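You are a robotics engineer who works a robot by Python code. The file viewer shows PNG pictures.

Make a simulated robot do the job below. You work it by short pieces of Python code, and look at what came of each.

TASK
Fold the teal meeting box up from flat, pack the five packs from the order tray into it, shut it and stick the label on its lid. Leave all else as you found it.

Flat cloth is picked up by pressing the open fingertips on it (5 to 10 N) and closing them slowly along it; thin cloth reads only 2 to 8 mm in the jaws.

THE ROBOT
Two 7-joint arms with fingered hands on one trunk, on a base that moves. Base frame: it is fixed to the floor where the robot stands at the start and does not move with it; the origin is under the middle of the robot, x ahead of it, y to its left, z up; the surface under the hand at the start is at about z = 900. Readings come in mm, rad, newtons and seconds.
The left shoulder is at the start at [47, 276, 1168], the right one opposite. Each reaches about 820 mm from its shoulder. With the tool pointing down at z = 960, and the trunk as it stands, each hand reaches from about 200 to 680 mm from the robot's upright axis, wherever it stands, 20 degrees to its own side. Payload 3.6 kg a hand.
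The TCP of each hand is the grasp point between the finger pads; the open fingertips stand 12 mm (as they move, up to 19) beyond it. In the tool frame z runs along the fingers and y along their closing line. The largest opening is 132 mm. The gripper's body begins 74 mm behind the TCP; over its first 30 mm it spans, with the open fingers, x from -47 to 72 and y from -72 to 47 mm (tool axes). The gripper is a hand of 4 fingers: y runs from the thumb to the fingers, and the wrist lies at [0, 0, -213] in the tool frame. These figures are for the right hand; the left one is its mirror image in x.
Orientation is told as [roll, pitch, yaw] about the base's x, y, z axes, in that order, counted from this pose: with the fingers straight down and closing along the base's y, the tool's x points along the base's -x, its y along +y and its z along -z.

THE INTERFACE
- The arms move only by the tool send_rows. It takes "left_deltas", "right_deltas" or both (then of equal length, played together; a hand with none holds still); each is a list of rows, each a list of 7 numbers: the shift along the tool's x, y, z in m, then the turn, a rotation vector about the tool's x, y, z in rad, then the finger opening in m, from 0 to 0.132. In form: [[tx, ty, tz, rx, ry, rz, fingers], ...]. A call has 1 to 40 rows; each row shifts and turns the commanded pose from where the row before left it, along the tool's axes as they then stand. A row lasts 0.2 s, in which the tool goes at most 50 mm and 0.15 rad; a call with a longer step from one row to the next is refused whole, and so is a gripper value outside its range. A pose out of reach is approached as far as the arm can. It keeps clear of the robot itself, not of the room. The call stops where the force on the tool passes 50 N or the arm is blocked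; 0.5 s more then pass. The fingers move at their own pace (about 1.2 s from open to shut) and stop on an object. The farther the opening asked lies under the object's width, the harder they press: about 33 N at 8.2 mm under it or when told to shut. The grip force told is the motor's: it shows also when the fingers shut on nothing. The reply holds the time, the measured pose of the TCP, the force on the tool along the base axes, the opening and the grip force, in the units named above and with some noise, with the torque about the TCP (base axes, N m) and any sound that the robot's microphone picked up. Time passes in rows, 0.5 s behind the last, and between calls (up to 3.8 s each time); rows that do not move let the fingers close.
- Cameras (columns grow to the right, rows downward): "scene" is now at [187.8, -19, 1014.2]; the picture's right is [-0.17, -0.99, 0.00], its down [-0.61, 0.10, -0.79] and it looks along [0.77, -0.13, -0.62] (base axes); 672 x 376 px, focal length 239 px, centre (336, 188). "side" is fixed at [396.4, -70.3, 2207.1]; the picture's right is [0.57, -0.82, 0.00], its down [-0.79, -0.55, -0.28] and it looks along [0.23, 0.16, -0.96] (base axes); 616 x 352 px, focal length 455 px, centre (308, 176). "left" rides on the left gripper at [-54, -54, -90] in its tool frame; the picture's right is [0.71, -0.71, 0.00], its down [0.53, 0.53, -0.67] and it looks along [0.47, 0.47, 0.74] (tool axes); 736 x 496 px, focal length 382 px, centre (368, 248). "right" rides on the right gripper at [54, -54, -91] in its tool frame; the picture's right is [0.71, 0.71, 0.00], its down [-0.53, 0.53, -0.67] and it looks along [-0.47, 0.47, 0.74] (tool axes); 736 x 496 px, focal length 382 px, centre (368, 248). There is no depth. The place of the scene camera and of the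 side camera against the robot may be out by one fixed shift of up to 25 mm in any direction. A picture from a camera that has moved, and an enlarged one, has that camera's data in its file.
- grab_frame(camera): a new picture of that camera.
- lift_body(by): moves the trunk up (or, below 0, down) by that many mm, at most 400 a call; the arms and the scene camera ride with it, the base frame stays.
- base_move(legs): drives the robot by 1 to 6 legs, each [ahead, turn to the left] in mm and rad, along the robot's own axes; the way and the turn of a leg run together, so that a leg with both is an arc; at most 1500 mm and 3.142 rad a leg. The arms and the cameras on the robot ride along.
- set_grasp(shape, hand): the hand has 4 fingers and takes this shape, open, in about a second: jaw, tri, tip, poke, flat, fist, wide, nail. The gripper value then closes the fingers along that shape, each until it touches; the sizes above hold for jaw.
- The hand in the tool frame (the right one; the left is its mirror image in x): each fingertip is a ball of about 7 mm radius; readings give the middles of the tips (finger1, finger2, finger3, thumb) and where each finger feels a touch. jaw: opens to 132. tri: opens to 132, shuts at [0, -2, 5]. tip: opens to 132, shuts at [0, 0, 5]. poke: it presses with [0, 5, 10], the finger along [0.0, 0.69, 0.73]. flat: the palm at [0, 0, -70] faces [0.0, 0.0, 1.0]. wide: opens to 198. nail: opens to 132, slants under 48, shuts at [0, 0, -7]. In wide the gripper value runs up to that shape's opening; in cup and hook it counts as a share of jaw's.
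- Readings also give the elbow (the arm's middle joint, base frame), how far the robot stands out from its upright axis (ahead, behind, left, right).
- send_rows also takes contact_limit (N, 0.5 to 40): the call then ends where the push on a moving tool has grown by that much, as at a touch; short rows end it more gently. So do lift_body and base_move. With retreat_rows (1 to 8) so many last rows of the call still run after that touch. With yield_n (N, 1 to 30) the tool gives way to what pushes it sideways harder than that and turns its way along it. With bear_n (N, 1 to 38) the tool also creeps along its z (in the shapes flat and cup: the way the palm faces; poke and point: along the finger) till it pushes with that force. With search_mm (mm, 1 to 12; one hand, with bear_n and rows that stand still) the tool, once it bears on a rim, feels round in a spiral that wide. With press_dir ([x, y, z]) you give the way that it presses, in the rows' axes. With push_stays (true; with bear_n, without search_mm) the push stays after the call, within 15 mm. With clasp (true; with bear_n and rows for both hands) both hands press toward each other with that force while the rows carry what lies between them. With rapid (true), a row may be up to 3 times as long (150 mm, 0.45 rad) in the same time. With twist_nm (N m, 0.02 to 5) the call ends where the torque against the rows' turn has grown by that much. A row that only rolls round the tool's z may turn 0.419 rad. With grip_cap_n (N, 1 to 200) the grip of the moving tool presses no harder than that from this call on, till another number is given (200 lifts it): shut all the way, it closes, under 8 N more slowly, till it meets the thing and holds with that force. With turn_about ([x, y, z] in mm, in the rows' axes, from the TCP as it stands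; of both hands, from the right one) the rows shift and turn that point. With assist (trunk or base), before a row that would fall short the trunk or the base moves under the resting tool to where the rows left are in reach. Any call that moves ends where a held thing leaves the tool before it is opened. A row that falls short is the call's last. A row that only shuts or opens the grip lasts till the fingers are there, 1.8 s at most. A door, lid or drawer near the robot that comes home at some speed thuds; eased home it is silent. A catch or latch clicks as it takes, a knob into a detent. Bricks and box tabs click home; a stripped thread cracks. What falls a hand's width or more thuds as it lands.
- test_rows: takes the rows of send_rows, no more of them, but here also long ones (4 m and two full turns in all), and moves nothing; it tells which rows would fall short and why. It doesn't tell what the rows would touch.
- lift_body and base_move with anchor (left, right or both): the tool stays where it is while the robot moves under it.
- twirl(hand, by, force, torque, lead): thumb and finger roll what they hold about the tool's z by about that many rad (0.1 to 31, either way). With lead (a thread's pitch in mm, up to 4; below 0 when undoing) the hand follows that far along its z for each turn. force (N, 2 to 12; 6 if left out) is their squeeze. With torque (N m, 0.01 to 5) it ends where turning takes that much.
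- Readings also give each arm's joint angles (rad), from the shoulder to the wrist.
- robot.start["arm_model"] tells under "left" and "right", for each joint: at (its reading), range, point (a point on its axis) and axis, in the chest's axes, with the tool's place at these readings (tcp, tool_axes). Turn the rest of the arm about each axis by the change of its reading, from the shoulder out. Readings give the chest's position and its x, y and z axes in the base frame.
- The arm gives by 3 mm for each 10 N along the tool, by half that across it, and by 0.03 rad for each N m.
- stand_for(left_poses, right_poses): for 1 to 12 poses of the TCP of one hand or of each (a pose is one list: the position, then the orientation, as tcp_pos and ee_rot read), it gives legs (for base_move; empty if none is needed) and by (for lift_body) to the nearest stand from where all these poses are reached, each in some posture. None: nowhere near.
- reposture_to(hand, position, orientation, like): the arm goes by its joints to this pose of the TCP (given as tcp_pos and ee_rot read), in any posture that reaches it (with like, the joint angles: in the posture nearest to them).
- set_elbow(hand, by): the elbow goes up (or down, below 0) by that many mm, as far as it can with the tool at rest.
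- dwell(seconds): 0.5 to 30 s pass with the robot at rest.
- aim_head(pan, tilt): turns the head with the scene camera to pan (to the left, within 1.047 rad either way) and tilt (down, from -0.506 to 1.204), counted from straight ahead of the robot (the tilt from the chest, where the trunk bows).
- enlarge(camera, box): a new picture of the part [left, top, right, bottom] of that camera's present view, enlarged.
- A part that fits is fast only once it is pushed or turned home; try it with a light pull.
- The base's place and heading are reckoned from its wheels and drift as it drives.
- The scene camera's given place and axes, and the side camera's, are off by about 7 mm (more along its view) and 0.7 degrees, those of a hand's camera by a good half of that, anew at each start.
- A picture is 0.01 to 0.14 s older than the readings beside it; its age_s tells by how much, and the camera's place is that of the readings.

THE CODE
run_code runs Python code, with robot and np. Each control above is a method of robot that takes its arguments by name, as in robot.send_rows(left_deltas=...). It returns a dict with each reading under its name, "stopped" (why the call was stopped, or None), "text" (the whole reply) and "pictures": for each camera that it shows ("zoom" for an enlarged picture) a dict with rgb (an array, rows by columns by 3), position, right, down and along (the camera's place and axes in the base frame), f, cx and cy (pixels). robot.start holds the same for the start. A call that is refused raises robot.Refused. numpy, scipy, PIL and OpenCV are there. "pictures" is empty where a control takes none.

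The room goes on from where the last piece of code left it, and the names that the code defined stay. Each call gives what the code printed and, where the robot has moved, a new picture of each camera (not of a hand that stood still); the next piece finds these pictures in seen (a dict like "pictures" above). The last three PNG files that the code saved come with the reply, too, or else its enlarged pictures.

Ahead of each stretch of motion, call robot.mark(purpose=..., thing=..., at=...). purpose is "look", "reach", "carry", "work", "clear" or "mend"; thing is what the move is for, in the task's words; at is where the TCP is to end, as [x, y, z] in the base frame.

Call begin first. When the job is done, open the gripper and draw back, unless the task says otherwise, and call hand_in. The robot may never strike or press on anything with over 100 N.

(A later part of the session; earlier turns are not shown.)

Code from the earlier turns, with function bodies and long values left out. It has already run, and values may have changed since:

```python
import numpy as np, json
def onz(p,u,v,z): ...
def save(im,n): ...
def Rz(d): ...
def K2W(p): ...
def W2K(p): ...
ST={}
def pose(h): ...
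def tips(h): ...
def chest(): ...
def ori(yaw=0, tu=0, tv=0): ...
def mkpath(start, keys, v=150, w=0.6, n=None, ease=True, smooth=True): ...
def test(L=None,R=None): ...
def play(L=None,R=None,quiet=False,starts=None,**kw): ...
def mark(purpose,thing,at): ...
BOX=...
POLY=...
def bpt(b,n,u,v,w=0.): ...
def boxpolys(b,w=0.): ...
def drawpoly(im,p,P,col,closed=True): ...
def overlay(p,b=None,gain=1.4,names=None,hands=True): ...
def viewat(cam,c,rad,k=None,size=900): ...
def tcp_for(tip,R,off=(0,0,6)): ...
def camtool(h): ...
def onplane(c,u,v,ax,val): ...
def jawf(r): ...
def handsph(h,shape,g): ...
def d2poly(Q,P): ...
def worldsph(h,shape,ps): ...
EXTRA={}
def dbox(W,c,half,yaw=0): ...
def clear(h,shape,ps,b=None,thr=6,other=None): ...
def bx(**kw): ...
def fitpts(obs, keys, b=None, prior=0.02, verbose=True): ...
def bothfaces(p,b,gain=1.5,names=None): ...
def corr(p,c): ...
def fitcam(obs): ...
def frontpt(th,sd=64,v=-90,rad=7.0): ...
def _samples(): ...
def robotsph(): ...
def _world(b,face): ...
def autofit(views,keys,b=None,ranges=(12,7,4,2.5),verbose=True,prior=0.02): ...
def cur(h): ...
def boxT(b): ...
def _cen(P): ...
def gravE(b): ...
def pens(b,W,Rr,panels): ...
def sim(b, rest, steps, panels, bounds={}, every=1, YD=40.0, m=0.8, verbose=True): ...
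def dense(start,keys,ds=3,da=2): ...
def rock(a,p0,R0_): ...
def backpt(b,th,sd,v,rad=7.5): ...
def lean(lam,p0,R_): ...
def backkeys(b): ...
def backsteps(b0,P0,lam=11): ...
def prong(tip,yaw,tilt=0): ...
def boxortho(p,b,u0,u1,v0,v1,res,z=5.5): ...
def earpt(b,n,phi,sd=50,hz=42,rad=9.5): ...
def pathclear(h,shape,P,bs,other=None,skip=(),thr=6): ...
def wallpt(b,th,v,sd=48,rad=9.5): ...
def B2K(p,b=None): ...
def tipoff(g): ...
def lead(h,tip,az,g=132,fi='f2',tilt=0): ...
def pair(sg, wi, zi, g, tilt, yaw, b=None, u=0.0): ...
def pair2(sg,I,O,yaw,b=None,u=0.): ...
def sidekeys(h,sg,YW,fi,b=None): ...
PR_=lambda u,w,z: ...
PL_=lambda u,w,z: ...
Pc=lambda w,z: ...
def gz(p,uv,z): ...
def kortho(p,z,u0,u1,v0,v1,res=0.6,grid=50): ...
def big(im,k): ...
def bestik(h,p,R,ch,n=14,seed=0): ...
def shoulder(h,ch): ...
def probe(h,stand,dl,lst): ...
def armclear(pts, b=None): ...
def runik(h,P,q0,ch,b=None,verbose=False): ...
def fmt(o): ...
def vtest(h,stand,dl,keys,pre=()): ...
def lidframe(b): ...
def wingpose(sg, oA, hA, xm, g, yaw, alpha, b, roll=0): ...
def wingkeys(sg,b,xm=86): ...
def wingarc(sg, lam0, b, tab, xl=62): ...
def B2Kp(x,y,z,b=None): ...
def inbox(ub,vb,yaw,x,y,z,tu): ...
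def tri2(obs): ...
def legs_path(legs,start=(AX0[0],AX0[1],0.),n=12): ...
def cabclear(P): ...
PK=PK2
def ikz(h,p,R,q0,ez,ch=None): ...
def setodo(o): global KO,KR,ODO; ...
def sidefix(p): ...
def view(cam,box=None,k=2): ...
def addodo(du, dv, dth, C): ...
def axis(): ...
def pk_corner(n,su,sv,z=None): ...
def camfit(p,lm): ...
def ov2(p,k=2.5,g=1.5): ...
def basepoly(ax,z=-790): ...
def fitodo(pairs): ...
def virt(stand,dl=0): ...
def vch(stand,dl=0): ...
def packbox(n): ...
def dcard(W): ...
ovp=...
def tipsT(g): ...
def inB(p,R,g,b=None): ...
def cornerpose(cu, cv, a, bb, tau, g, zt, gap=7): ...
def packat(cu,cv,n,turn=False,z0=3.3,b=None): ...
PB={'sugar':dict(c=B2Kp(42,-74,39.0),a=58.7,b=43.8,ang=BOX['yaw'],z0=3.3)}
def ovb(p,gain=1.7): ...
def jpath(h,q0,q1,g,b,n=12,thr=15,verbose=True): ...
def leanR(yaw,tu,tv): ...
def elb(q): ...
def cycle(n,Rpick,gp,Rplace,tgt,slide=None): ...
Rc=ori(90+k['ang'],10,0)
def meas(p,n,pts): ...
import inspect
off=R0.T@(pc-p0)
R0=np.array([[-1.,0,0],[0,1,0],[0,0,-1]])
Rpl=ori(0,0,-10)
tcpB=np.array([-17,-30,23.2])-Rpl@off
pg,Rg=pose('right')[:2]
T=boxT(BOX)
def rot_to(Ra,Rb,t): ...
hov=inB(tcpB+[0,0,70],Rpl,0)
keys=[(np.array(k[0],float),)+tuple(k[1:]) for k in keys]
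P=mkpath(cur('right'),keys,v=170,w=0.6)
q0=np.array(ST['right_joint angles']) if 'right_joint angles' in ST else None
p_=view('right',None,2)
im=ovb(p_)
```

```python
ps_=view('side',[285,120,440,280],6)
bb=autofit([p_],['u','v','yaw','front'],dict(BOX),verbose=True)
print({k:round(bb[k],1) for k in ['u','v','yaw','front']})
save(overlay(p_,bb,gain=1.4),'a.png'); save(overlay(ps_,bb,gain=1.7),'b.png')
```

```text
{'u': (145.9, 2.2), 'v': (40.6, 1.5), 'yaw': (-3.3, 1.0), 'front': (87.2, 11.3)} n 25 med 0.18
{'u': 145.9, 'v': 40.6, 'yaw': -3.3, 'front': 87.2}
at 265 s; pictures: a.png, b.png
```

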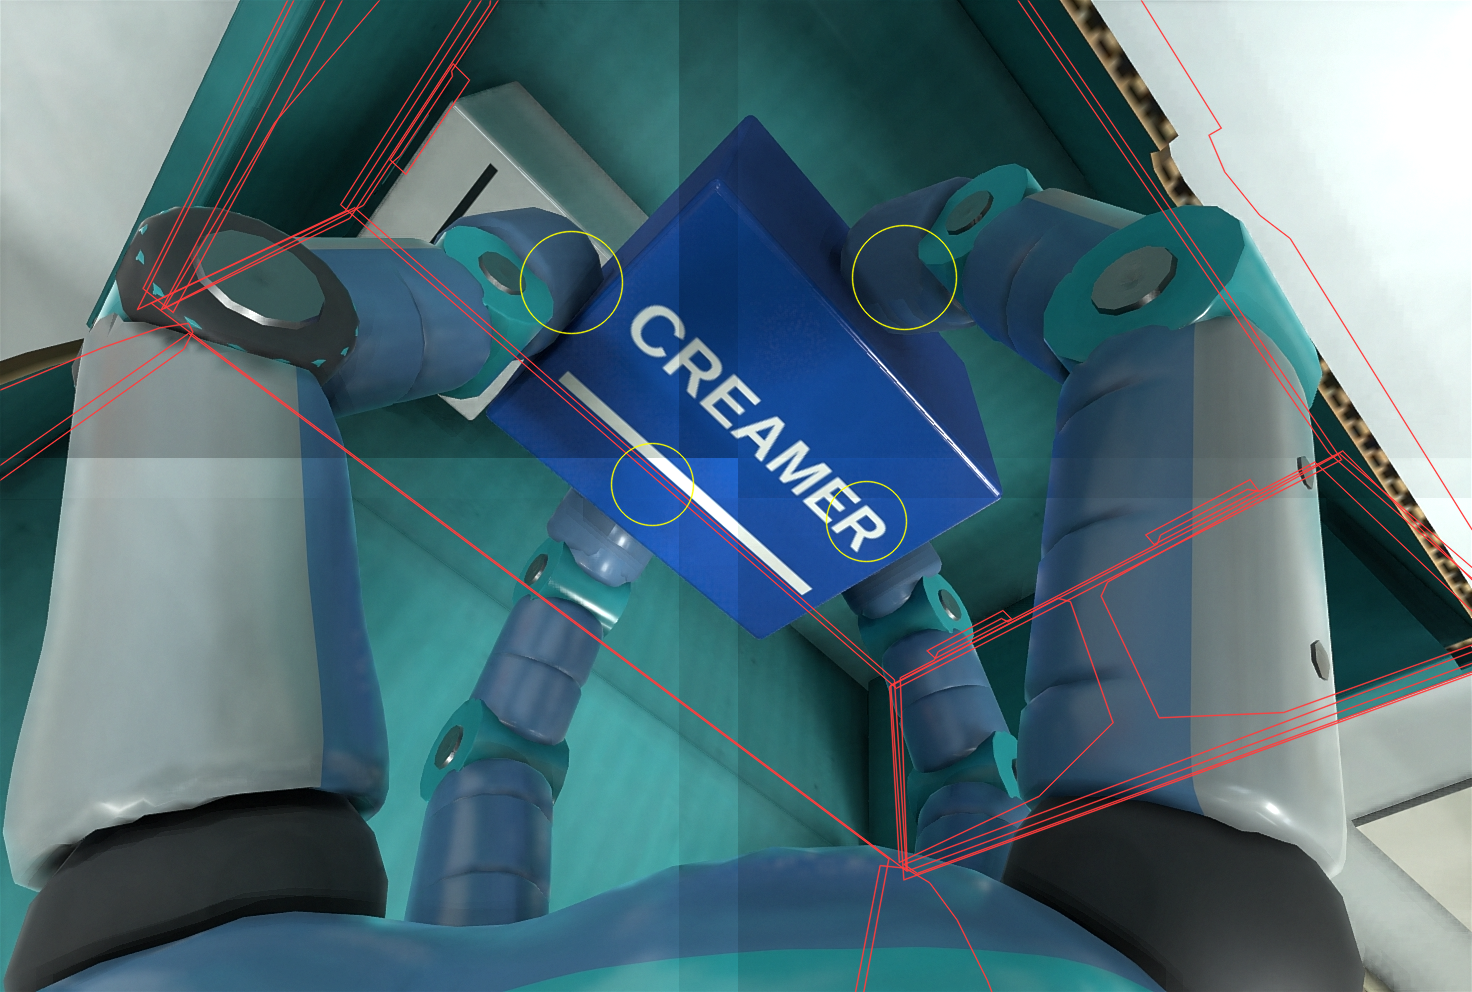

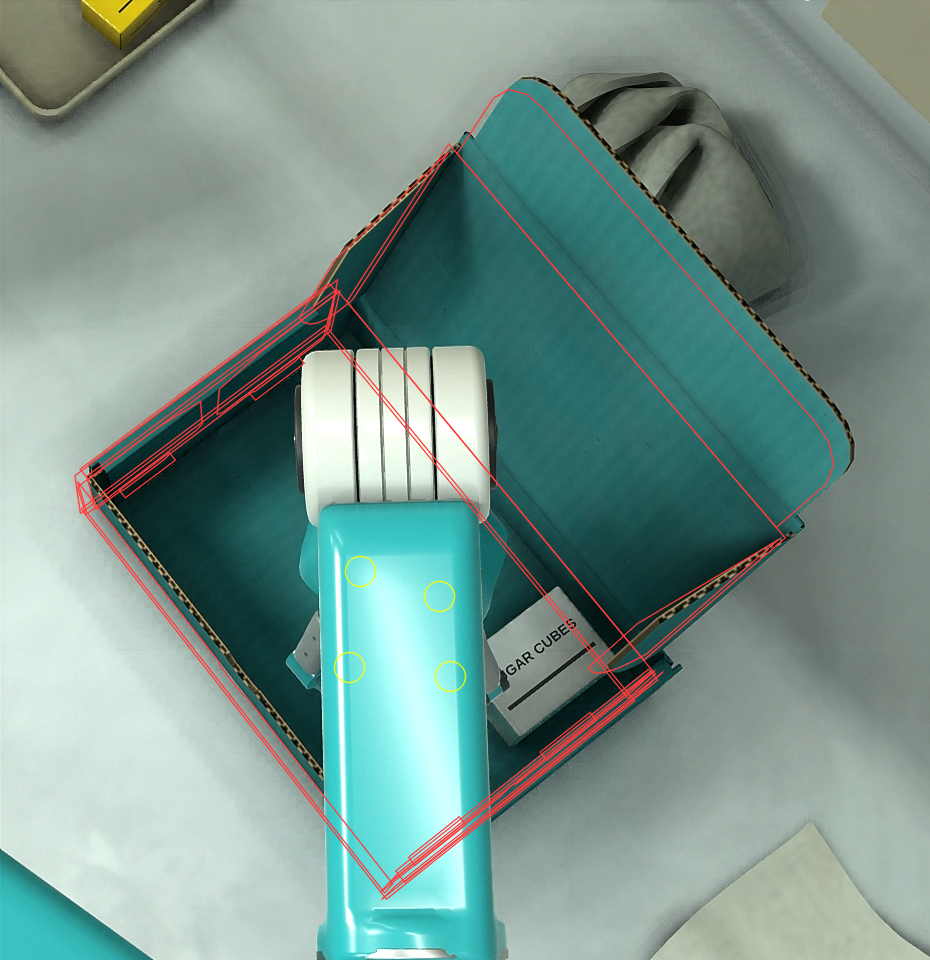

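```python
bb=autofit([ps_],['u','v','yaw','lid'],dict(BOX),verbose=True)
save(overlay(p_,bb,gain=1.4),'a.png'); save(overlay(ps_,bb,gain=1.7),'b.png')
```

```text
{'u': (154.6, 1.7), 'v': (38.9, 0.5), 'yaw': (-3.0, 0.3), 'lid': (-16.5, 0.5)} n 121 med 0.27
at 265 s; pictures: a.png, b.png
```

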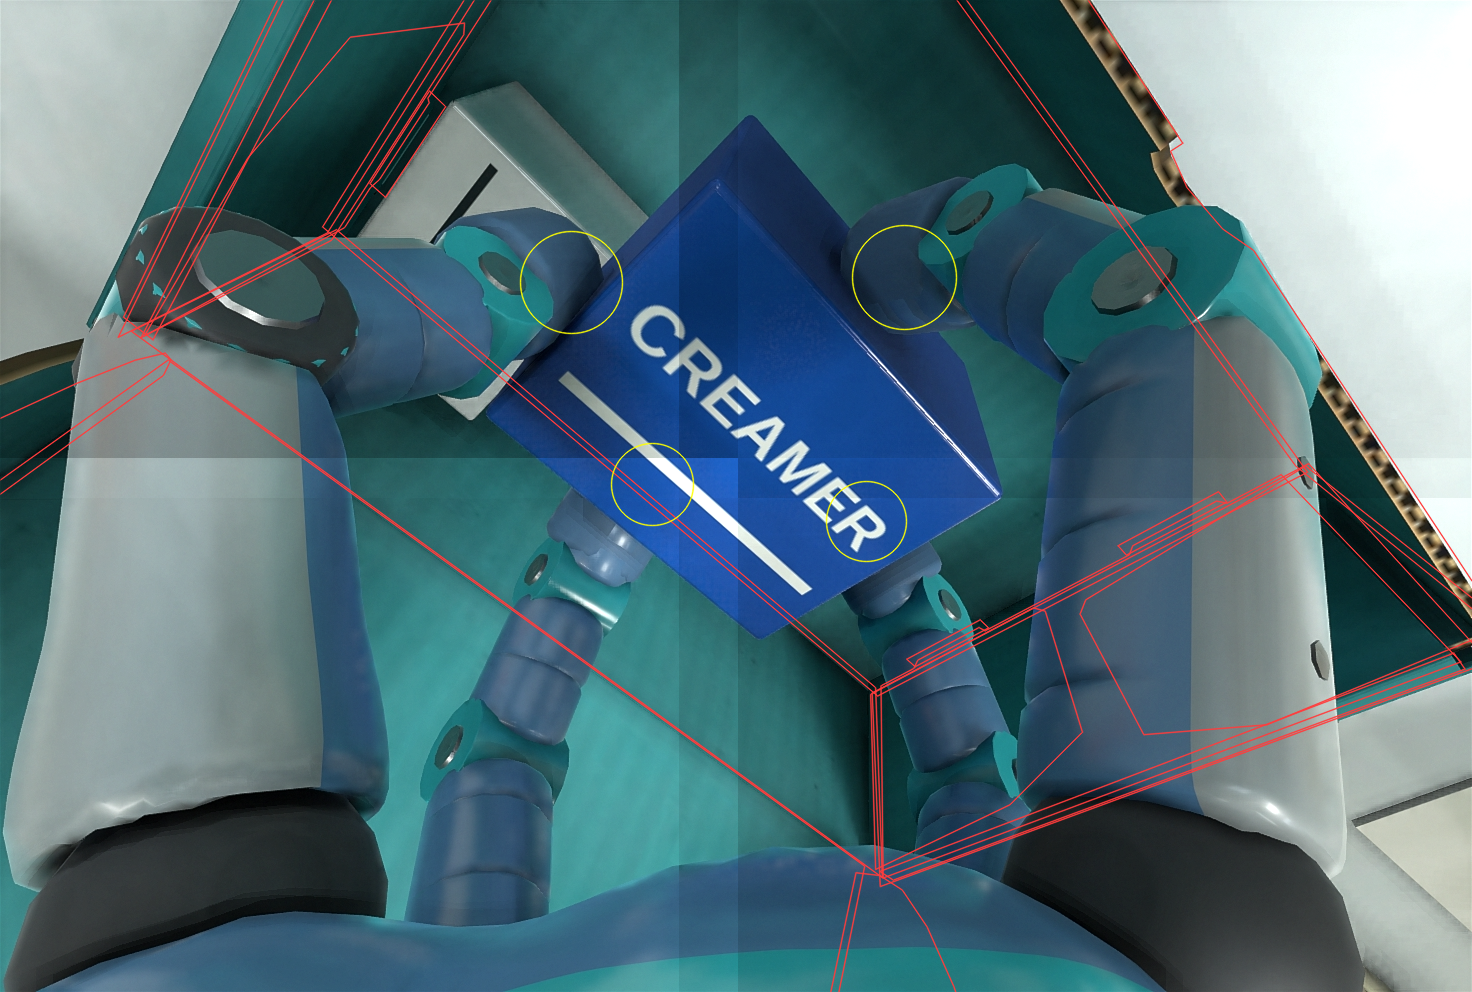

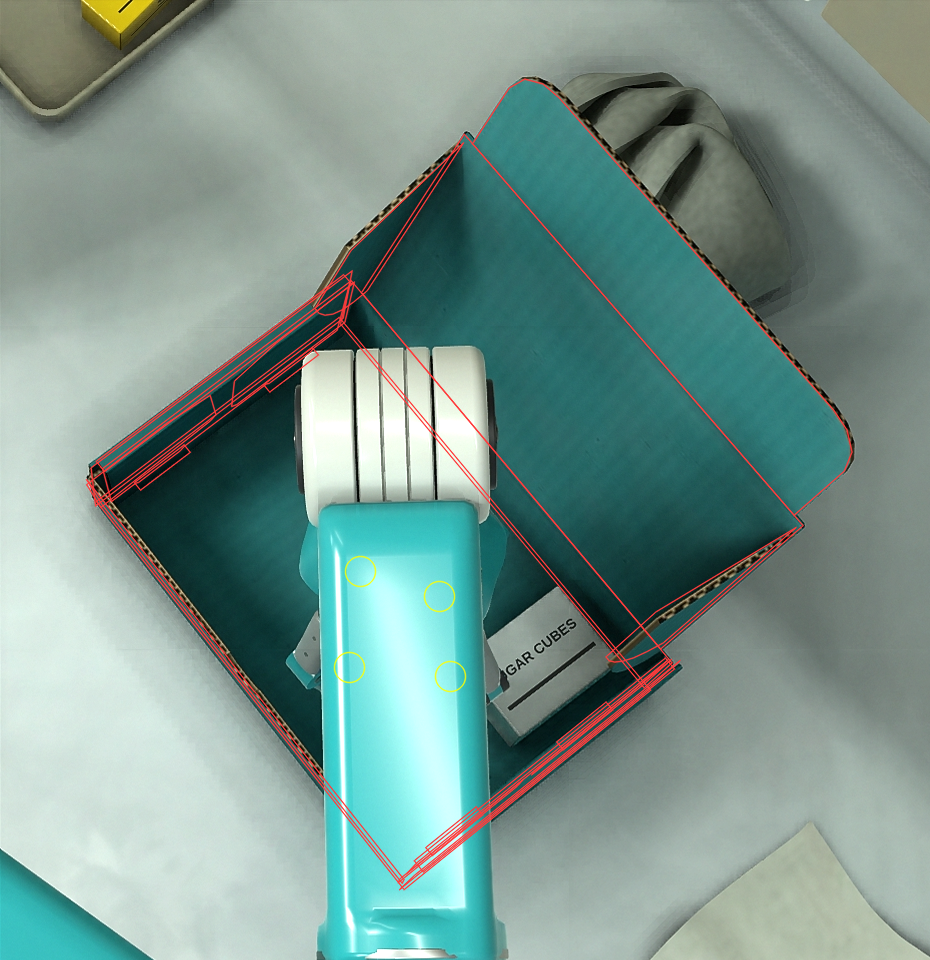

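```python
BOX.update({k:bb[k] for k in ['u','v','yaw','lid']})
def K2B(p,b=None):
    b=b or BOX; return Rz(-b['yaw'])@(np.array(p,float)-[b['u'],b['v'],0])
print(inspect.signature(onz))
for px in [(453,104),(472,418),(611,258)]:
    print('hand',K2B(onz(p_,px,39)).round(1))
for px in [(557,587),(515,736),(614,661)]:
    print('side',K2B(onz(ps_,px,39)).round(1))
print(K2B(PB['sugar']['c']))
```

```text
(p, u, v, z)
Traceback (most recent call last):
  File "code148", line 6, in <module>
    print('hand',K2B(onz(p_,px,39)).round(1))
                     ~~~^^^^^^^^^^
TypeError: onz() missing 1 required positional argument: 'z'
at 265 s; pictures: none, as the robot has not moved
```

```python
for px in [(453,104),(472,418),(611,258)]:
    print('hand',K2B(onz(p_,*px,39)).round(1))
for px in [(557,587),(515,736),(614,661)]:
    print('side',K2B(onz(ps_,*px,39)).round(1))
print(K2B(PB['sugar']['c']))
```

```text
hand [ 811.6 -414.6   39. ]
hand [1250.8 -222.8   39. ]
hand [ 873. -146.   39.]
side [768.1 -76.4  39. ]
side [ 651.  -123.1   39. ]
side [ 749.2 -147.7   39. ]
[ 37.58 -75.51  39.  ]
at 265 s; pictures: none, as the robot has not moved
```

```python
def onK(p,px,z):
    zw=K2W(np.array([0,0,z]))[2]
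    return W2K(onz(p,px[0],px[1],zw))
for px in [(453,104),(472,418),(611,258)]:
    print('hand',K2B(onK(p_,px,39)).round(1))
for px in [(557,587),(515,736),(614,661)]:
    print('side',K2B(onK(ps_,px,39)).round(1))
```

```text
hand [  7.6 -99.7  39. ]
hand [ 66.9 -56.4  39. ]
hand [  7.8 -57.5  39. ]
side [ 65.1 -54.5  39. ]
side [  4.2 -96.   39. ]
side [ 63.3 -97.7  39. ]
at 265 s; pictures: none, as the robot has not moved
```

```python
def setpack(n,uc,vc,a,b,top,ang=0,z0=3.3):
    c=B2Kp(uc,vc,top); PB[n]=dict(c=c,a=a,b=b,ang=BOX['yaw']+ang,z0=z0)
    EXTRA[n]=(np.array([c[0],c[1],(top+z0)/2]),(a/2,b/2,(top-z0)/2),BOX['yaw']+ang)
setpack('sugar',36.3,-76.8,58.7,43.8,39)
tcpB=np.array([-21,-42,23.2])-Rpl@off; print(tcpB)
for dz in (0,20,40,60):
    for g_ in (50,60):
        print(dz,g_,clear('right','wide',inB(tcpB+[0,0,dz],Rpl,g_),BOX,thr=12))
def pushpose(u,vy,z,tilt,g_):
    Rt=ori(0,0,-tilt); return inB(np.array([u,vy,z])-Rt@np.array([0,g_/2+6,5]),Rt,g_)
for u,vy,z,tilt,g_ in [(-14.5,-6,23,10,60),(-17,-6,24,20,58),(-19,-6,25,30,56),(-20.5,-8,25,38,54),(-20.5,-20,25,40,54),(-20.5,-30,25,42,54),(-20.5,-37,25,43,54)]:
    ps=pushpose(u,vy,z,tilt,g_); print(tilt,vy,K2B(ps[0]).round(0),clear('right','wide',ps,BOX,thr=10))
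    print('    tips',np.array([K2B(t) for t in tipsT('right','wide',ps)]).round(0).tolist() if False else '')
```

```text
[-14.5  -41.5   33.68]
0 50 [('f2T', 'floor', 11.6), ('f1m', 'front', 8.3), ('f3T', 'sugar', 4.2)]
0 60 [('f2T', 'floor', 10.7), ('f1m', 'front', 5.8), ('f3T', 'sugar', 4.2)]
20 50 [('f3T', 'sugar', 7.6)]
20 60 [('f1m', 'front', 11.4), ('f3T', 'sugar', 7.6)]
40 50 []
40 60 []
60 50 []
60 60 []
10 -6 [-14. -41.  34.] [('f1m', 'front', 5.9), ('f3T', 'sugar', 5.1)]
    tips 
20 -6 [-17. -37.  41.] [('f1m', 'front', 4.4), ('f3T', 'sugar', 7.7)]
    tips 
30 -6 [-19. -33.  46.] [('f1m', 'front', 3.3)]
    tips 
38 -8 [-20. -31.  49.] [('f1m', 'front', 2.5)]
    tips 
40 -20 [-20. -42.  50.] [('f1m', 'front', 2.3), ('f3T', 'sugar', 3.7)]
    tips 
42 -30 [-20. -51.  51.] [('f1m', 'front', 2.3), ('f3T', 'sugar', -0.2)]
    tips 
43 -37 [-21. -58.  51.] [('f1m', 'front', 2.3), ('f3T', 'sugar', 0.2)]
    tips
at 265 s; pictures: none, as the robot has not moved
```

```python
seq=[(-17,-6,24,20,58),(-19,-6,25,32,56),(-20.5,-9,26,42,54),(-20.5,-20,26.5,46,54),(-20.5,-30,27,49,54),(-20.5,-37,27,50,54)]
for s in seq:
    ps=pushpose(*s); print(s,K2B(ps[0]).round(0),clear('right','wide',ps,BOX,thr=10))
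dn=[inB(tcpB+[0,0,35],Rpl,0),inB(tcpB+[0,0,1.0],Rpl,0)+(60,)]
P=mkpath(cur('right'),dn,v=110)
P2=mkpath(inB(tcpB+[0,0,1.0],Rpl,60),[pushpose(*s) for s in seq],v=45,w=0.5)
print(len(P),len(P2)); print(runik('right',P+P2,np.array(ST['right_joint angles']),chest(),BOX)[1])
t_=test(None,P+P2)
```

```text
(-17, -6, 24, 20, 58) [-17. -37.  41.] [('f1m', 'front', 4.4), ('f3T', 'sugar', 7.7)]
(-19, -6, 25, 32, 56) [-19. -32.  47.] [('f1m', 'front', 3.3)]
(-20.5, -9, 26, 42, 54) [-20. -30.  52.] [('f1m', 'front', 3.4)]
(-20.5, -20, 26.5, 46, 54) [-20. -39.  54.] [('f1m', 'front', 2.6), ('f3T', 'sugar', 8.1)]
(-20.5, -30, 27, 49, 54) [-21. -48.  55.] [('f1m', 'front', 2.6), ('f3T', 'sugar', 5.0)]
(-20.5, -37, 27, 50, 54) [-20. -54.  55.] [('f1m', 'front', 2.5), ('f3T', 'sugar', 5.0)]
6 10
{'err': np.float64(0.0), 'ea': np.float64(0.0), 'marg': np.float64(0.0), 'j': 6, 'at': [131.0, -10.0, 55.0], 'card': 121, 'lid': 14, 'ez': 275}
TEST every row is in reach
right fingertips at the last pose, as now bent (base frame): [[577.0, -43.0, 953.0], [614.0, -32.0, 928.0], [628.0, -57.0, 953.0], [603.0, -71.0, 977.0]]
at 265 s; pictures: scene, side
```

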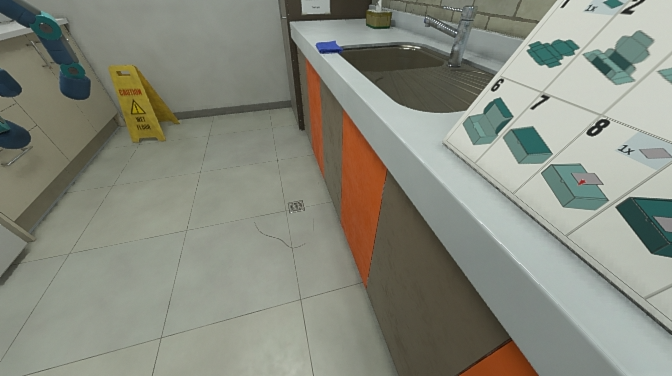

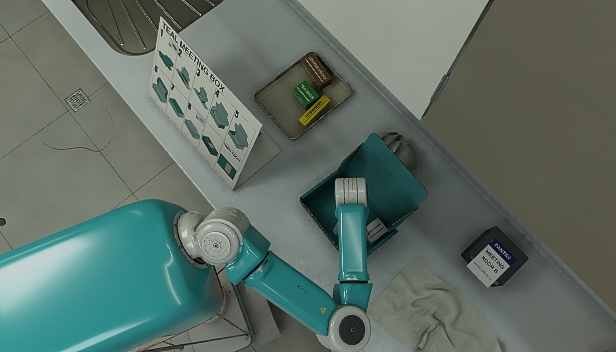

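```python
setpack('creamer',-21,-42,43.1,54.3,43.2)
seq=[(-15.5,-6.5,24,16,62),(-17,-6.5,24.5,25,62),(-19,-7,25.5,35,58),(-20.5,-10,26,42,54),(-20.5,-20,26.5,45,54),(-20.5,-30,27,47,54),(-20.5,-36.5,27,47,54)]
for s in seq[:4]:
    ps=pushpose(*s); print(s,K2B(ps[0]).round(0),clear('right','wide',ps,BOX,thr=8))
EXTRA.pop('creamer')
mark('carry','creamer pack',inB(tcpB,Rpl,0)[0])
r=play(None,P,grip_cap_n=10)
```

```text
(-15.5, -6.5, 24, 16, 62) [-15. -41.  39.] [('f1m', 'front', 4.8), ('f3T', 'sugar', 4.5), ('f1T', 'creamer', 2.6), ('f2T', 'creamer', 1.0), ('thT', 'creamer', 1.3)]
(-17, -6.5, 24.5, 25, 62) [-17. -38.  45.] [('f1m', 'front', 3.8), ('f3T', 'sugar', 6.6), ('f1T', 'creamer', 4.1), ('f2T', 'creamer', 1.0), ('thT', 'creamer', 5.7)]
(-19, -7, 25.5, 35, 58) [-19. -33.  50.] [('f1m', 'front', 3.3), ('f1T', 'creamer', 4.4), ('f2T', 'creamer', 0.4)]
(-20.5, -10, 26, 42, 54) [-20. -31.  52.] [('f1m', 'front', 3.1), ('f1T', 'creamer', 4.6), ('f2T', 'creamer', -2.7), ('f3T', 'creamer', 5.5)]
t 266.5 stopped: None
  > right_touch: [[28.4, 0.4, 4.8], [-0.1, 27.9, 5.4], [-16.0, 0.1, 4.8], [0.4, -27.1, 3.0]]
  > right joints allow a turn about the tool's z of: [4.189, -2.269]
R p [138.1  -3.3  35.2] z [-0.01 -0.18 -0.98] y [ 0.05  0.98 -0.18] F [ 0.  -0.1  0.1] g 48.2 10.0 wide q [-1.05  0.48  0.78  2.18  0.89 -1.66 -0.78] elb [ -87. -140.  267.]
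   tips [[105.5, -2.5, 30.5], [139.2, 27.1, 24.5], [157.8, -4.9, 29.7], [136.2, -34.7, 35.3]]
at 266 s; pictures: scene, right, side
```

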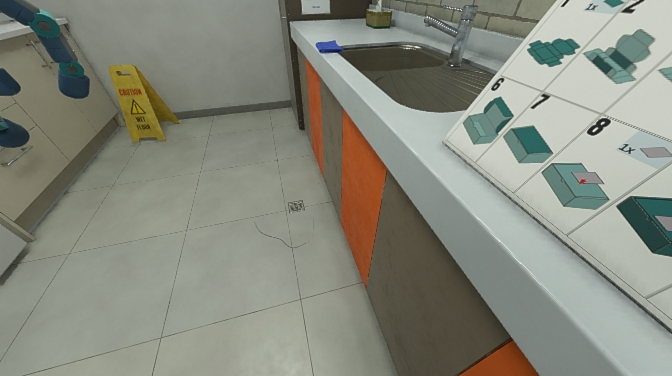

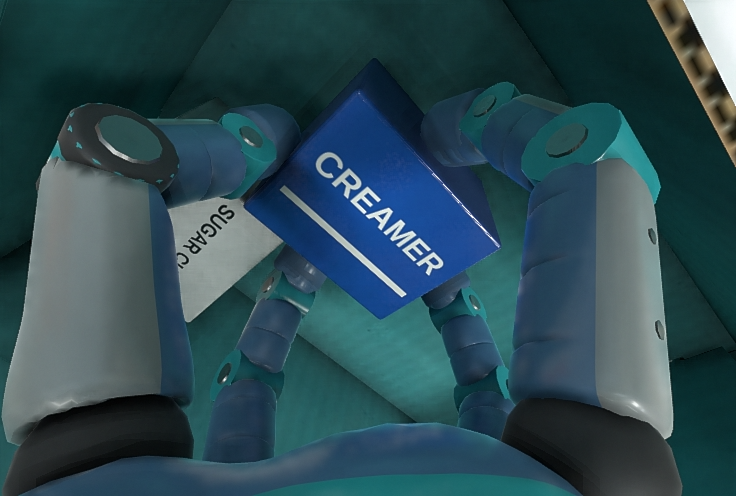

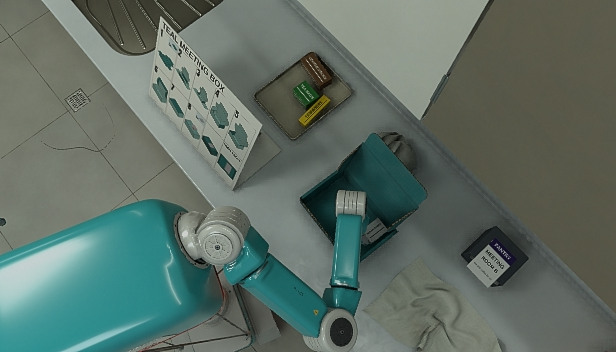

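```python
pl=inB(tcpB+[0,0,0.0],Rpl,0)
r=play(None,[pl,(pl[0],pl[1],62)],grip_cap_n=200,quiet=True)
print(ST['right_grip_width'],pose('right')[0].round(1))
P2=mkpath(cur('right'),[pushpose(*s) for s in seq],v=45,w=0.5)
mark('work','creamer pack',P2[-1][0])
r=play(None,P2)
print([K2B(t).round(1) for t in tips('right')])
```

```text
62.9 [137.9  -0.7  32.9]
t 270.2 stopped: None
  > right joints allow a turn about the tool's z of: [3.142, -3.142]
R p [131.4 -15.3  55.9] z [-0.04 -0.73 -0.68] y [ 0.04  0.68 -0.73] F [-0.4  1.3  0.3] g 54.0 0.0 wide q [-1.    1.05  0.29  2.15  0.88 -1.96 -0.17] elb [  60. -105.  336.]
   tips [[98.4, -17.1, 51.8], [132.6, 4.7, 27.3], [165.2, -20.4, 52.0], [130.3, -42.6, 77.5]]
[array([-53.1, -58.8,  51.8]), array([-20.2, -35.3,  27.3]), array([ 13.7, -58.7,  52. ]), array([-20. , -82.6,  77.5])]
at 270 s; pictures: scene, right, side
```

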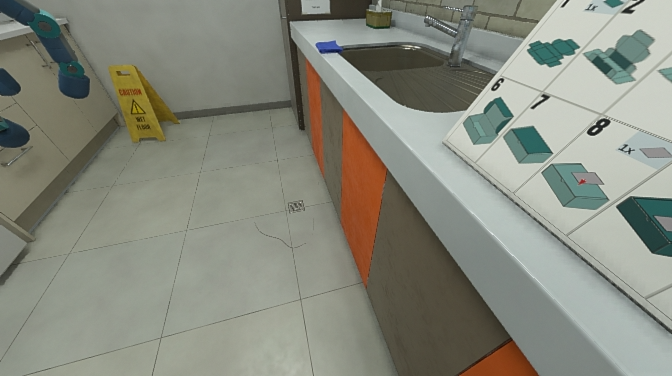

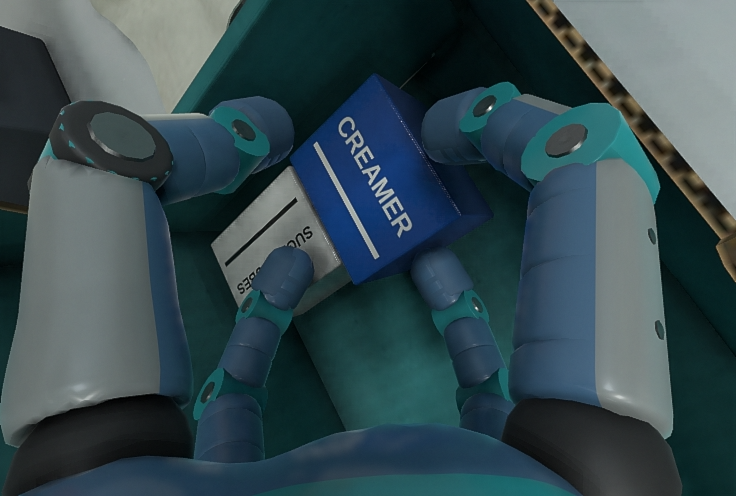

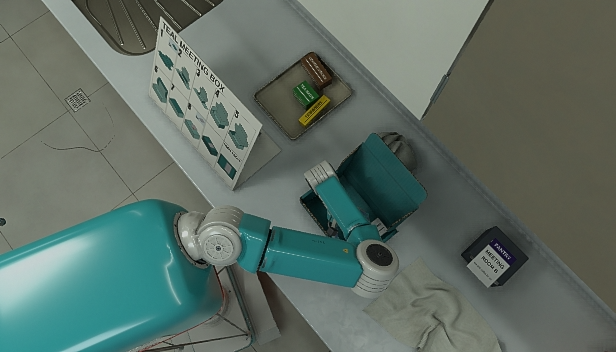

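```python
p_=view('right',None,2)
for px in [(750,148),(580,314),(710,566),(921,429)]:
    print('hand',K2B(onK(p_,px,43.2)).round(1))
setpack('creamer',-21,-69.5,43.1,54.3,43.2)
save(ovb(p_),'a.png')
pt=view('side',[265,40,365,140],8); save(ovp(pt,names=['tea','coffee','stir']),'b.png')
```

```text
hand [-42.9 -95.3  43.2]
hand [  1.3 -97.2  43.2]
hand [  2.5 -42.8  43.2]
hand [-41.5 -41.4  43.2]
at 270 s; pictures: a.png, b.png
```

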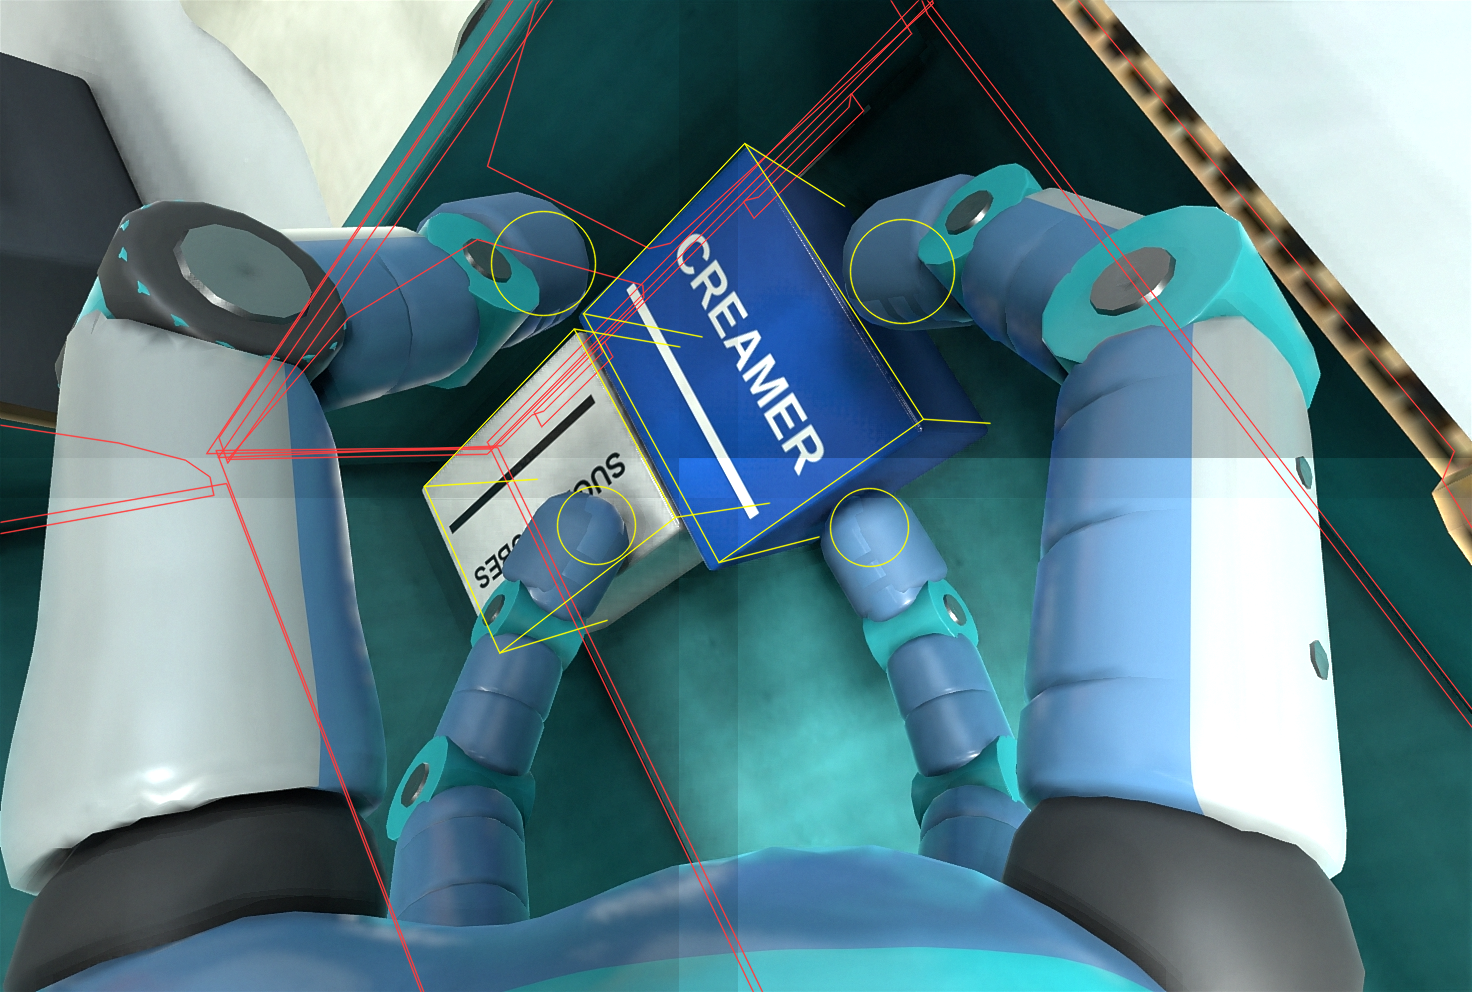

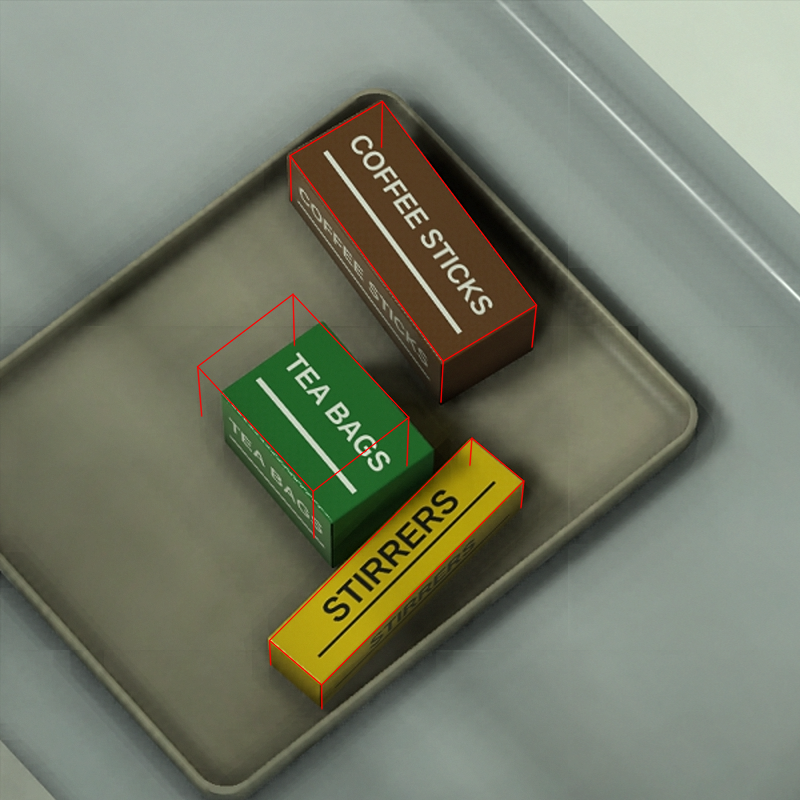

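```python
setpack('creamer',-20.2,-69.2,43.1,54.3,43.2,-1.6)
cs=np.array([onK(pt,px,45.2) for px in [(319,322),(222,389),(332,518),(434,449)]]); print(cs.round(1),cs.mean(0))
d=(cs[0]-cs[1]+cs[3]-cs[2])/2; e=(cs[0]-cs[3]+cs[1]-cs[2])/2
print(np.linalg.norm(d),np.degrees(np.arctan2(d[1],d[0])),np.linalg.norm(e),np.degrees(np.arctan2(-e[0],e[1])))
PK['tea'].update(c=cs.mean(0),ang=(np.degrees(np.arctan2(d[1],d[0]))+np.degrees(np.arctan2(-e[0],e[1])))/2)
def traybox(n):
    k=PK[n]; c=k['c']; EXTRA[n]=(np.array([c[0],c[1],(c[2]+3.5)/2]),(k['a']/2,k['b']/2,(c[2]-3.5)/2),k['ang'])
traybox('tea')
for tv in (0,6,10):
  for z in (38,41,44):
    for g_ in (60,80):
        Rt=ori(90+PK['tea']['ang'],0,tv); p=np.array([*PK['tea']['c'][:2],z])
        print(tv,z,g_,clear('right','wide',(p,Rt,g_),BOX,thr=8))
print(ori(90,0,10)[:,2])
```

```text
[[341.  440.9  45.2]
 [294.4 443.6  45.2]
 [290.9 375.2  45.2]
 [339.  371.5  45.2]] [316.34 407.81  45.2 ]
47.529205357783056 -3.8957054032957807 68.93965137645054 -2.270355036870021
0 38 60 [('f1T', 'tea', -5.6), ('f2T', 'tea', 4.8), ('f3T', 'tea', -5.6), ('thT', 'tea', 4.8), ('thd', 'coffee', 3.8), ('f1T', 'stir', -1.2)]
0 38 80 [('f1T', 'tea', 4.4), ('f3T', 'tea', 4.4), ('thd', 'coffee', -4.1), ('f1T', 'stir', -2.7)]
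0 41 60 [('f1T', 'tea', -5.6), ('f2T', 'tea', 4.8), ('f3T', 'tea', -5.6), ('thT', 'tea', 4.8), ('thd', 'coffee', 5.1), ('f1T', 'stir', 1.3)]
0 41 80 [('f1T', 'tea', 4.4), ('f3T', 'tea', 4.4), ('thd', 'coffee', -3.1), ('f1T', 'stir', 0.3)]
0 44 60 [('f1T', 'tea', -5.6), ('f2T', 'tea', 4.8), ('f3T', 'tea', -5.6), ('thT', 'tea', 4.8), ('thd', 'coffee', 6.5), ('f1T', 'stir', 4.1)]
0 44 80 [('f1T', 'tea', 4.4), ('f3T', 'tea', 4.4), ('thT', 'coffee', -2.2), ('f1T', 'stir', 3.3)]
6 38 60 [('f1T', 'tea', -6.4), ('f2T', 'tea', 4.8), ('f3T', 'tea', -5.3), ('thT', 'tea', 4.8), ('thd', 'coffee', 3.6), ('f1T', 'stir', -2.9)]
6 38 80 [('f1T', 'tea', 3.6), ('f3T', 'tea', 4.6), ('thd', 'coffee', -4.1), ('f1T', 'stir', -7.6)]
6 41 60 [('f1T', 'tea', -6.4), ('f2T', 'tea', 4.8), ('f3T', 'tea', -5.3), ('thT', 'tea', 4.8), ('thd', 'coffee', 5.0), ('f1T', 'stir', -1.3)]
6 41 80 [('f1T', 'tea', 3.6), ('f3T', 'tea', 4.6), ('thd', 'coffee', -3.1), ('f1T', 'stir', -4.6)]
6 44 60 [('f1T', 'tea', -6.4), ('f2T', 'tea', 4.8), ('f3T', 'tea', -5.3), ('thT', 'tea', 4.8), ('thd', 'coffee', 6.4), ('f1T', 'stir', 1.0)]
6 44 80 [('f1T', 'tea', 3.6), ('f3T', 'tea', 4.6), ('thT', 'coffee', -2.1), ('f1T', 'stir', -1.6)]
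10 38 60 [('f1T', 'tea', -7.1), ('f2T', 'tea', 4.9), ('f3T', 'tea', -5.3), ('thT', 'tea', 4.8), ('thd', 'coffee', 3.5), ('f1d', 'stir', -4.0)]
10 38 80 [('f1T', 'tea', 2.8), ('f3T', 'tea', 4.5), ('thd', 'coffee', -4.1), ('f1T', 'stir', -10.8)]
10 41 60 [('f1T', 'tea', -7.1), ('f2T', 'tea', 4.9), ('f3T', 'tea', -5.3), ('thT', 'tea', 4.8), ('thd', 'coffee', 4.9), ('f1d', 'stir', -2.2)]
10 41 80 [('f1T', 'tea', 2.8), ('f3T', 'tea', 4.5), ('thd', 'coffee', -3.1), ('f1T', 'stir', -7.8)]
10 44 60 [('f1T', 'tea', -7.1), ('f2T', 'tea', 4.9), ('f3T', 'tea', -5.3), ('thT', 'tea', 4.8), ('thd', 'coffee', 6.3), ('f1T', 'stir', -0.5)]
10 44 80 [('f1T', 'tea', 2.8), ('f3T', 'tea', 4.7), ('thd', 'coffee', -2.1), ('f1T', 'stir', -4.8)]
[ 0.    0.17 -0.98]
at 270 s; pictures: none, as the robot has not moved
```

```python
Rtea=ori(90+PK['tea']['ang'],5,-6); gt=np.array([PK['tea']['c'][0]-4.5,PK['tea']['c'][1],40.5])
for dz in (0,8,16,30):
    print(dz,clear('right','wide',(gt+[0,0,dz],Rtea,79),BOX,thr=8))
def chk(P,h='right',shape='wide',thr=8,g_=None,b=None):
    for i,ps in enumerate(P):
        c_=clear(h,shape,(ps[0],ps[1],g_ or ps[2]),b or BOX,thr=thr)
        if c_: print(i,ps[0].round(0),c_)
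def qnow(h='right'): return np.array(ST[h+'_joint angles'])
hovt=(gt+[-3,0,62],Rtea,79)
keys=[inB((-17,-46,76),ori(0,0,-38),56)+(90,),inB((-16,-20,112),ori(0,0,-18),62),(np.array([116.,130,122]),ori(18,0,-8),70),(np.array([168.,228,124]),ori(42,0,-6),79),(np.array([255.,335,116]),ori(72,3,-6),79),hovt]
P=mkpath(cur('right'),keys,v=180,w=0.65); print(len(P)); chk(P,thr=10)
print(runik('right',P,qnow(),chest(),BOX)[1]); t_=test(None,P)
```

```text
0 [('f1T', 'tea', 4.4), ('f3T', 'tea', 2.9), ('thT', 'coffee', 2.6), ('f1T', 'stir', 4.5)]
8 [('f1T', 'tea', 4.7), ('f3T', 'tea', 2.9), ('thT', 'coffee', 6.2)]
16 [('f3T', 'tea', 3.0)]
30 []
18
0 [133. -12.  64.] [('f2T', 'creamer', 3.5)]
{'err': np.float64(0.0), 'ea': np.float64(0.0), 'marg': np.float64(0.0), 'j': 1, 'at': [137.0, 4.0, 96.0], 'card': 62, 'lid': 19, 'ez': 311}
TEST every row is in reach
right fingertips at the last pose, as now bent (base frame): [[866.0, 294.0, 1001.0], [842.0, 334.0, 994.0], [884.0, 358.0, 994.0], [907.0, 316.0, 1001.0]]
at 270 s; pictures: scene, side
```

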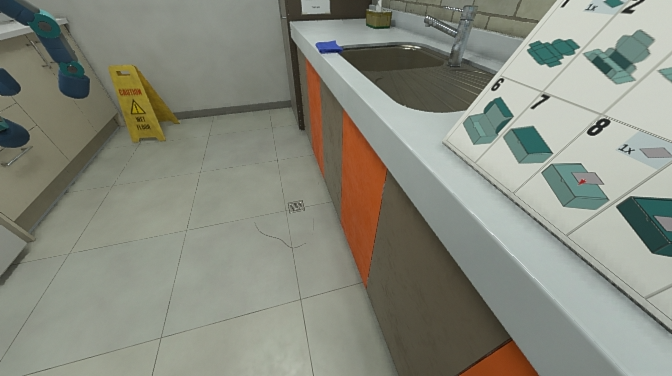

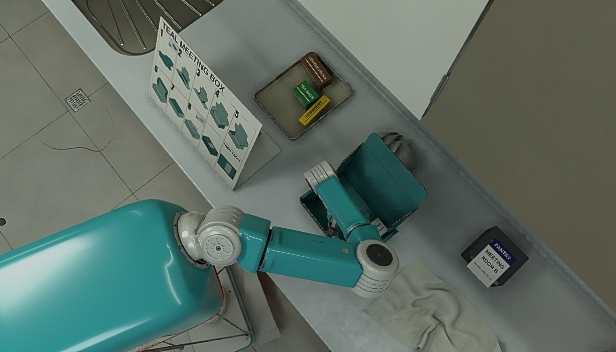

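```python
mark('reach','tea bags pack',gt)
r=play(None,P)
p_=view('right',None,2); save(ovp(p_,names=['tea','coffee','stir']),'a.png')
ps_=view('side',[285,120,440,280],6); save(ovb(ps_),'b.png')
```

```text
t 274.2 stopped: None
  > right joints allow a turn about the tool's z of: [5.061, -1.222]
R p [308.9 408.  102.2] z [ 0.09 -0.11 -0.99] y [-0.99  0.05 -0.1 ] F [ 0.3 -0.3 -0.2] g 78.8 0.1 wide q [ 0.38  1.26 -0.33  1.4   1.19 -1.66 -1.79] elb [186. 162. 320.]
   tips [[305.9, 361.8, 101.5], [264.0, 409.6, 92.8], [312.1, 452.5, 92.5], [356.3, 405.8, 101.8]]
at 274 s; pictures: scene, right, side, a.png, b.png
```

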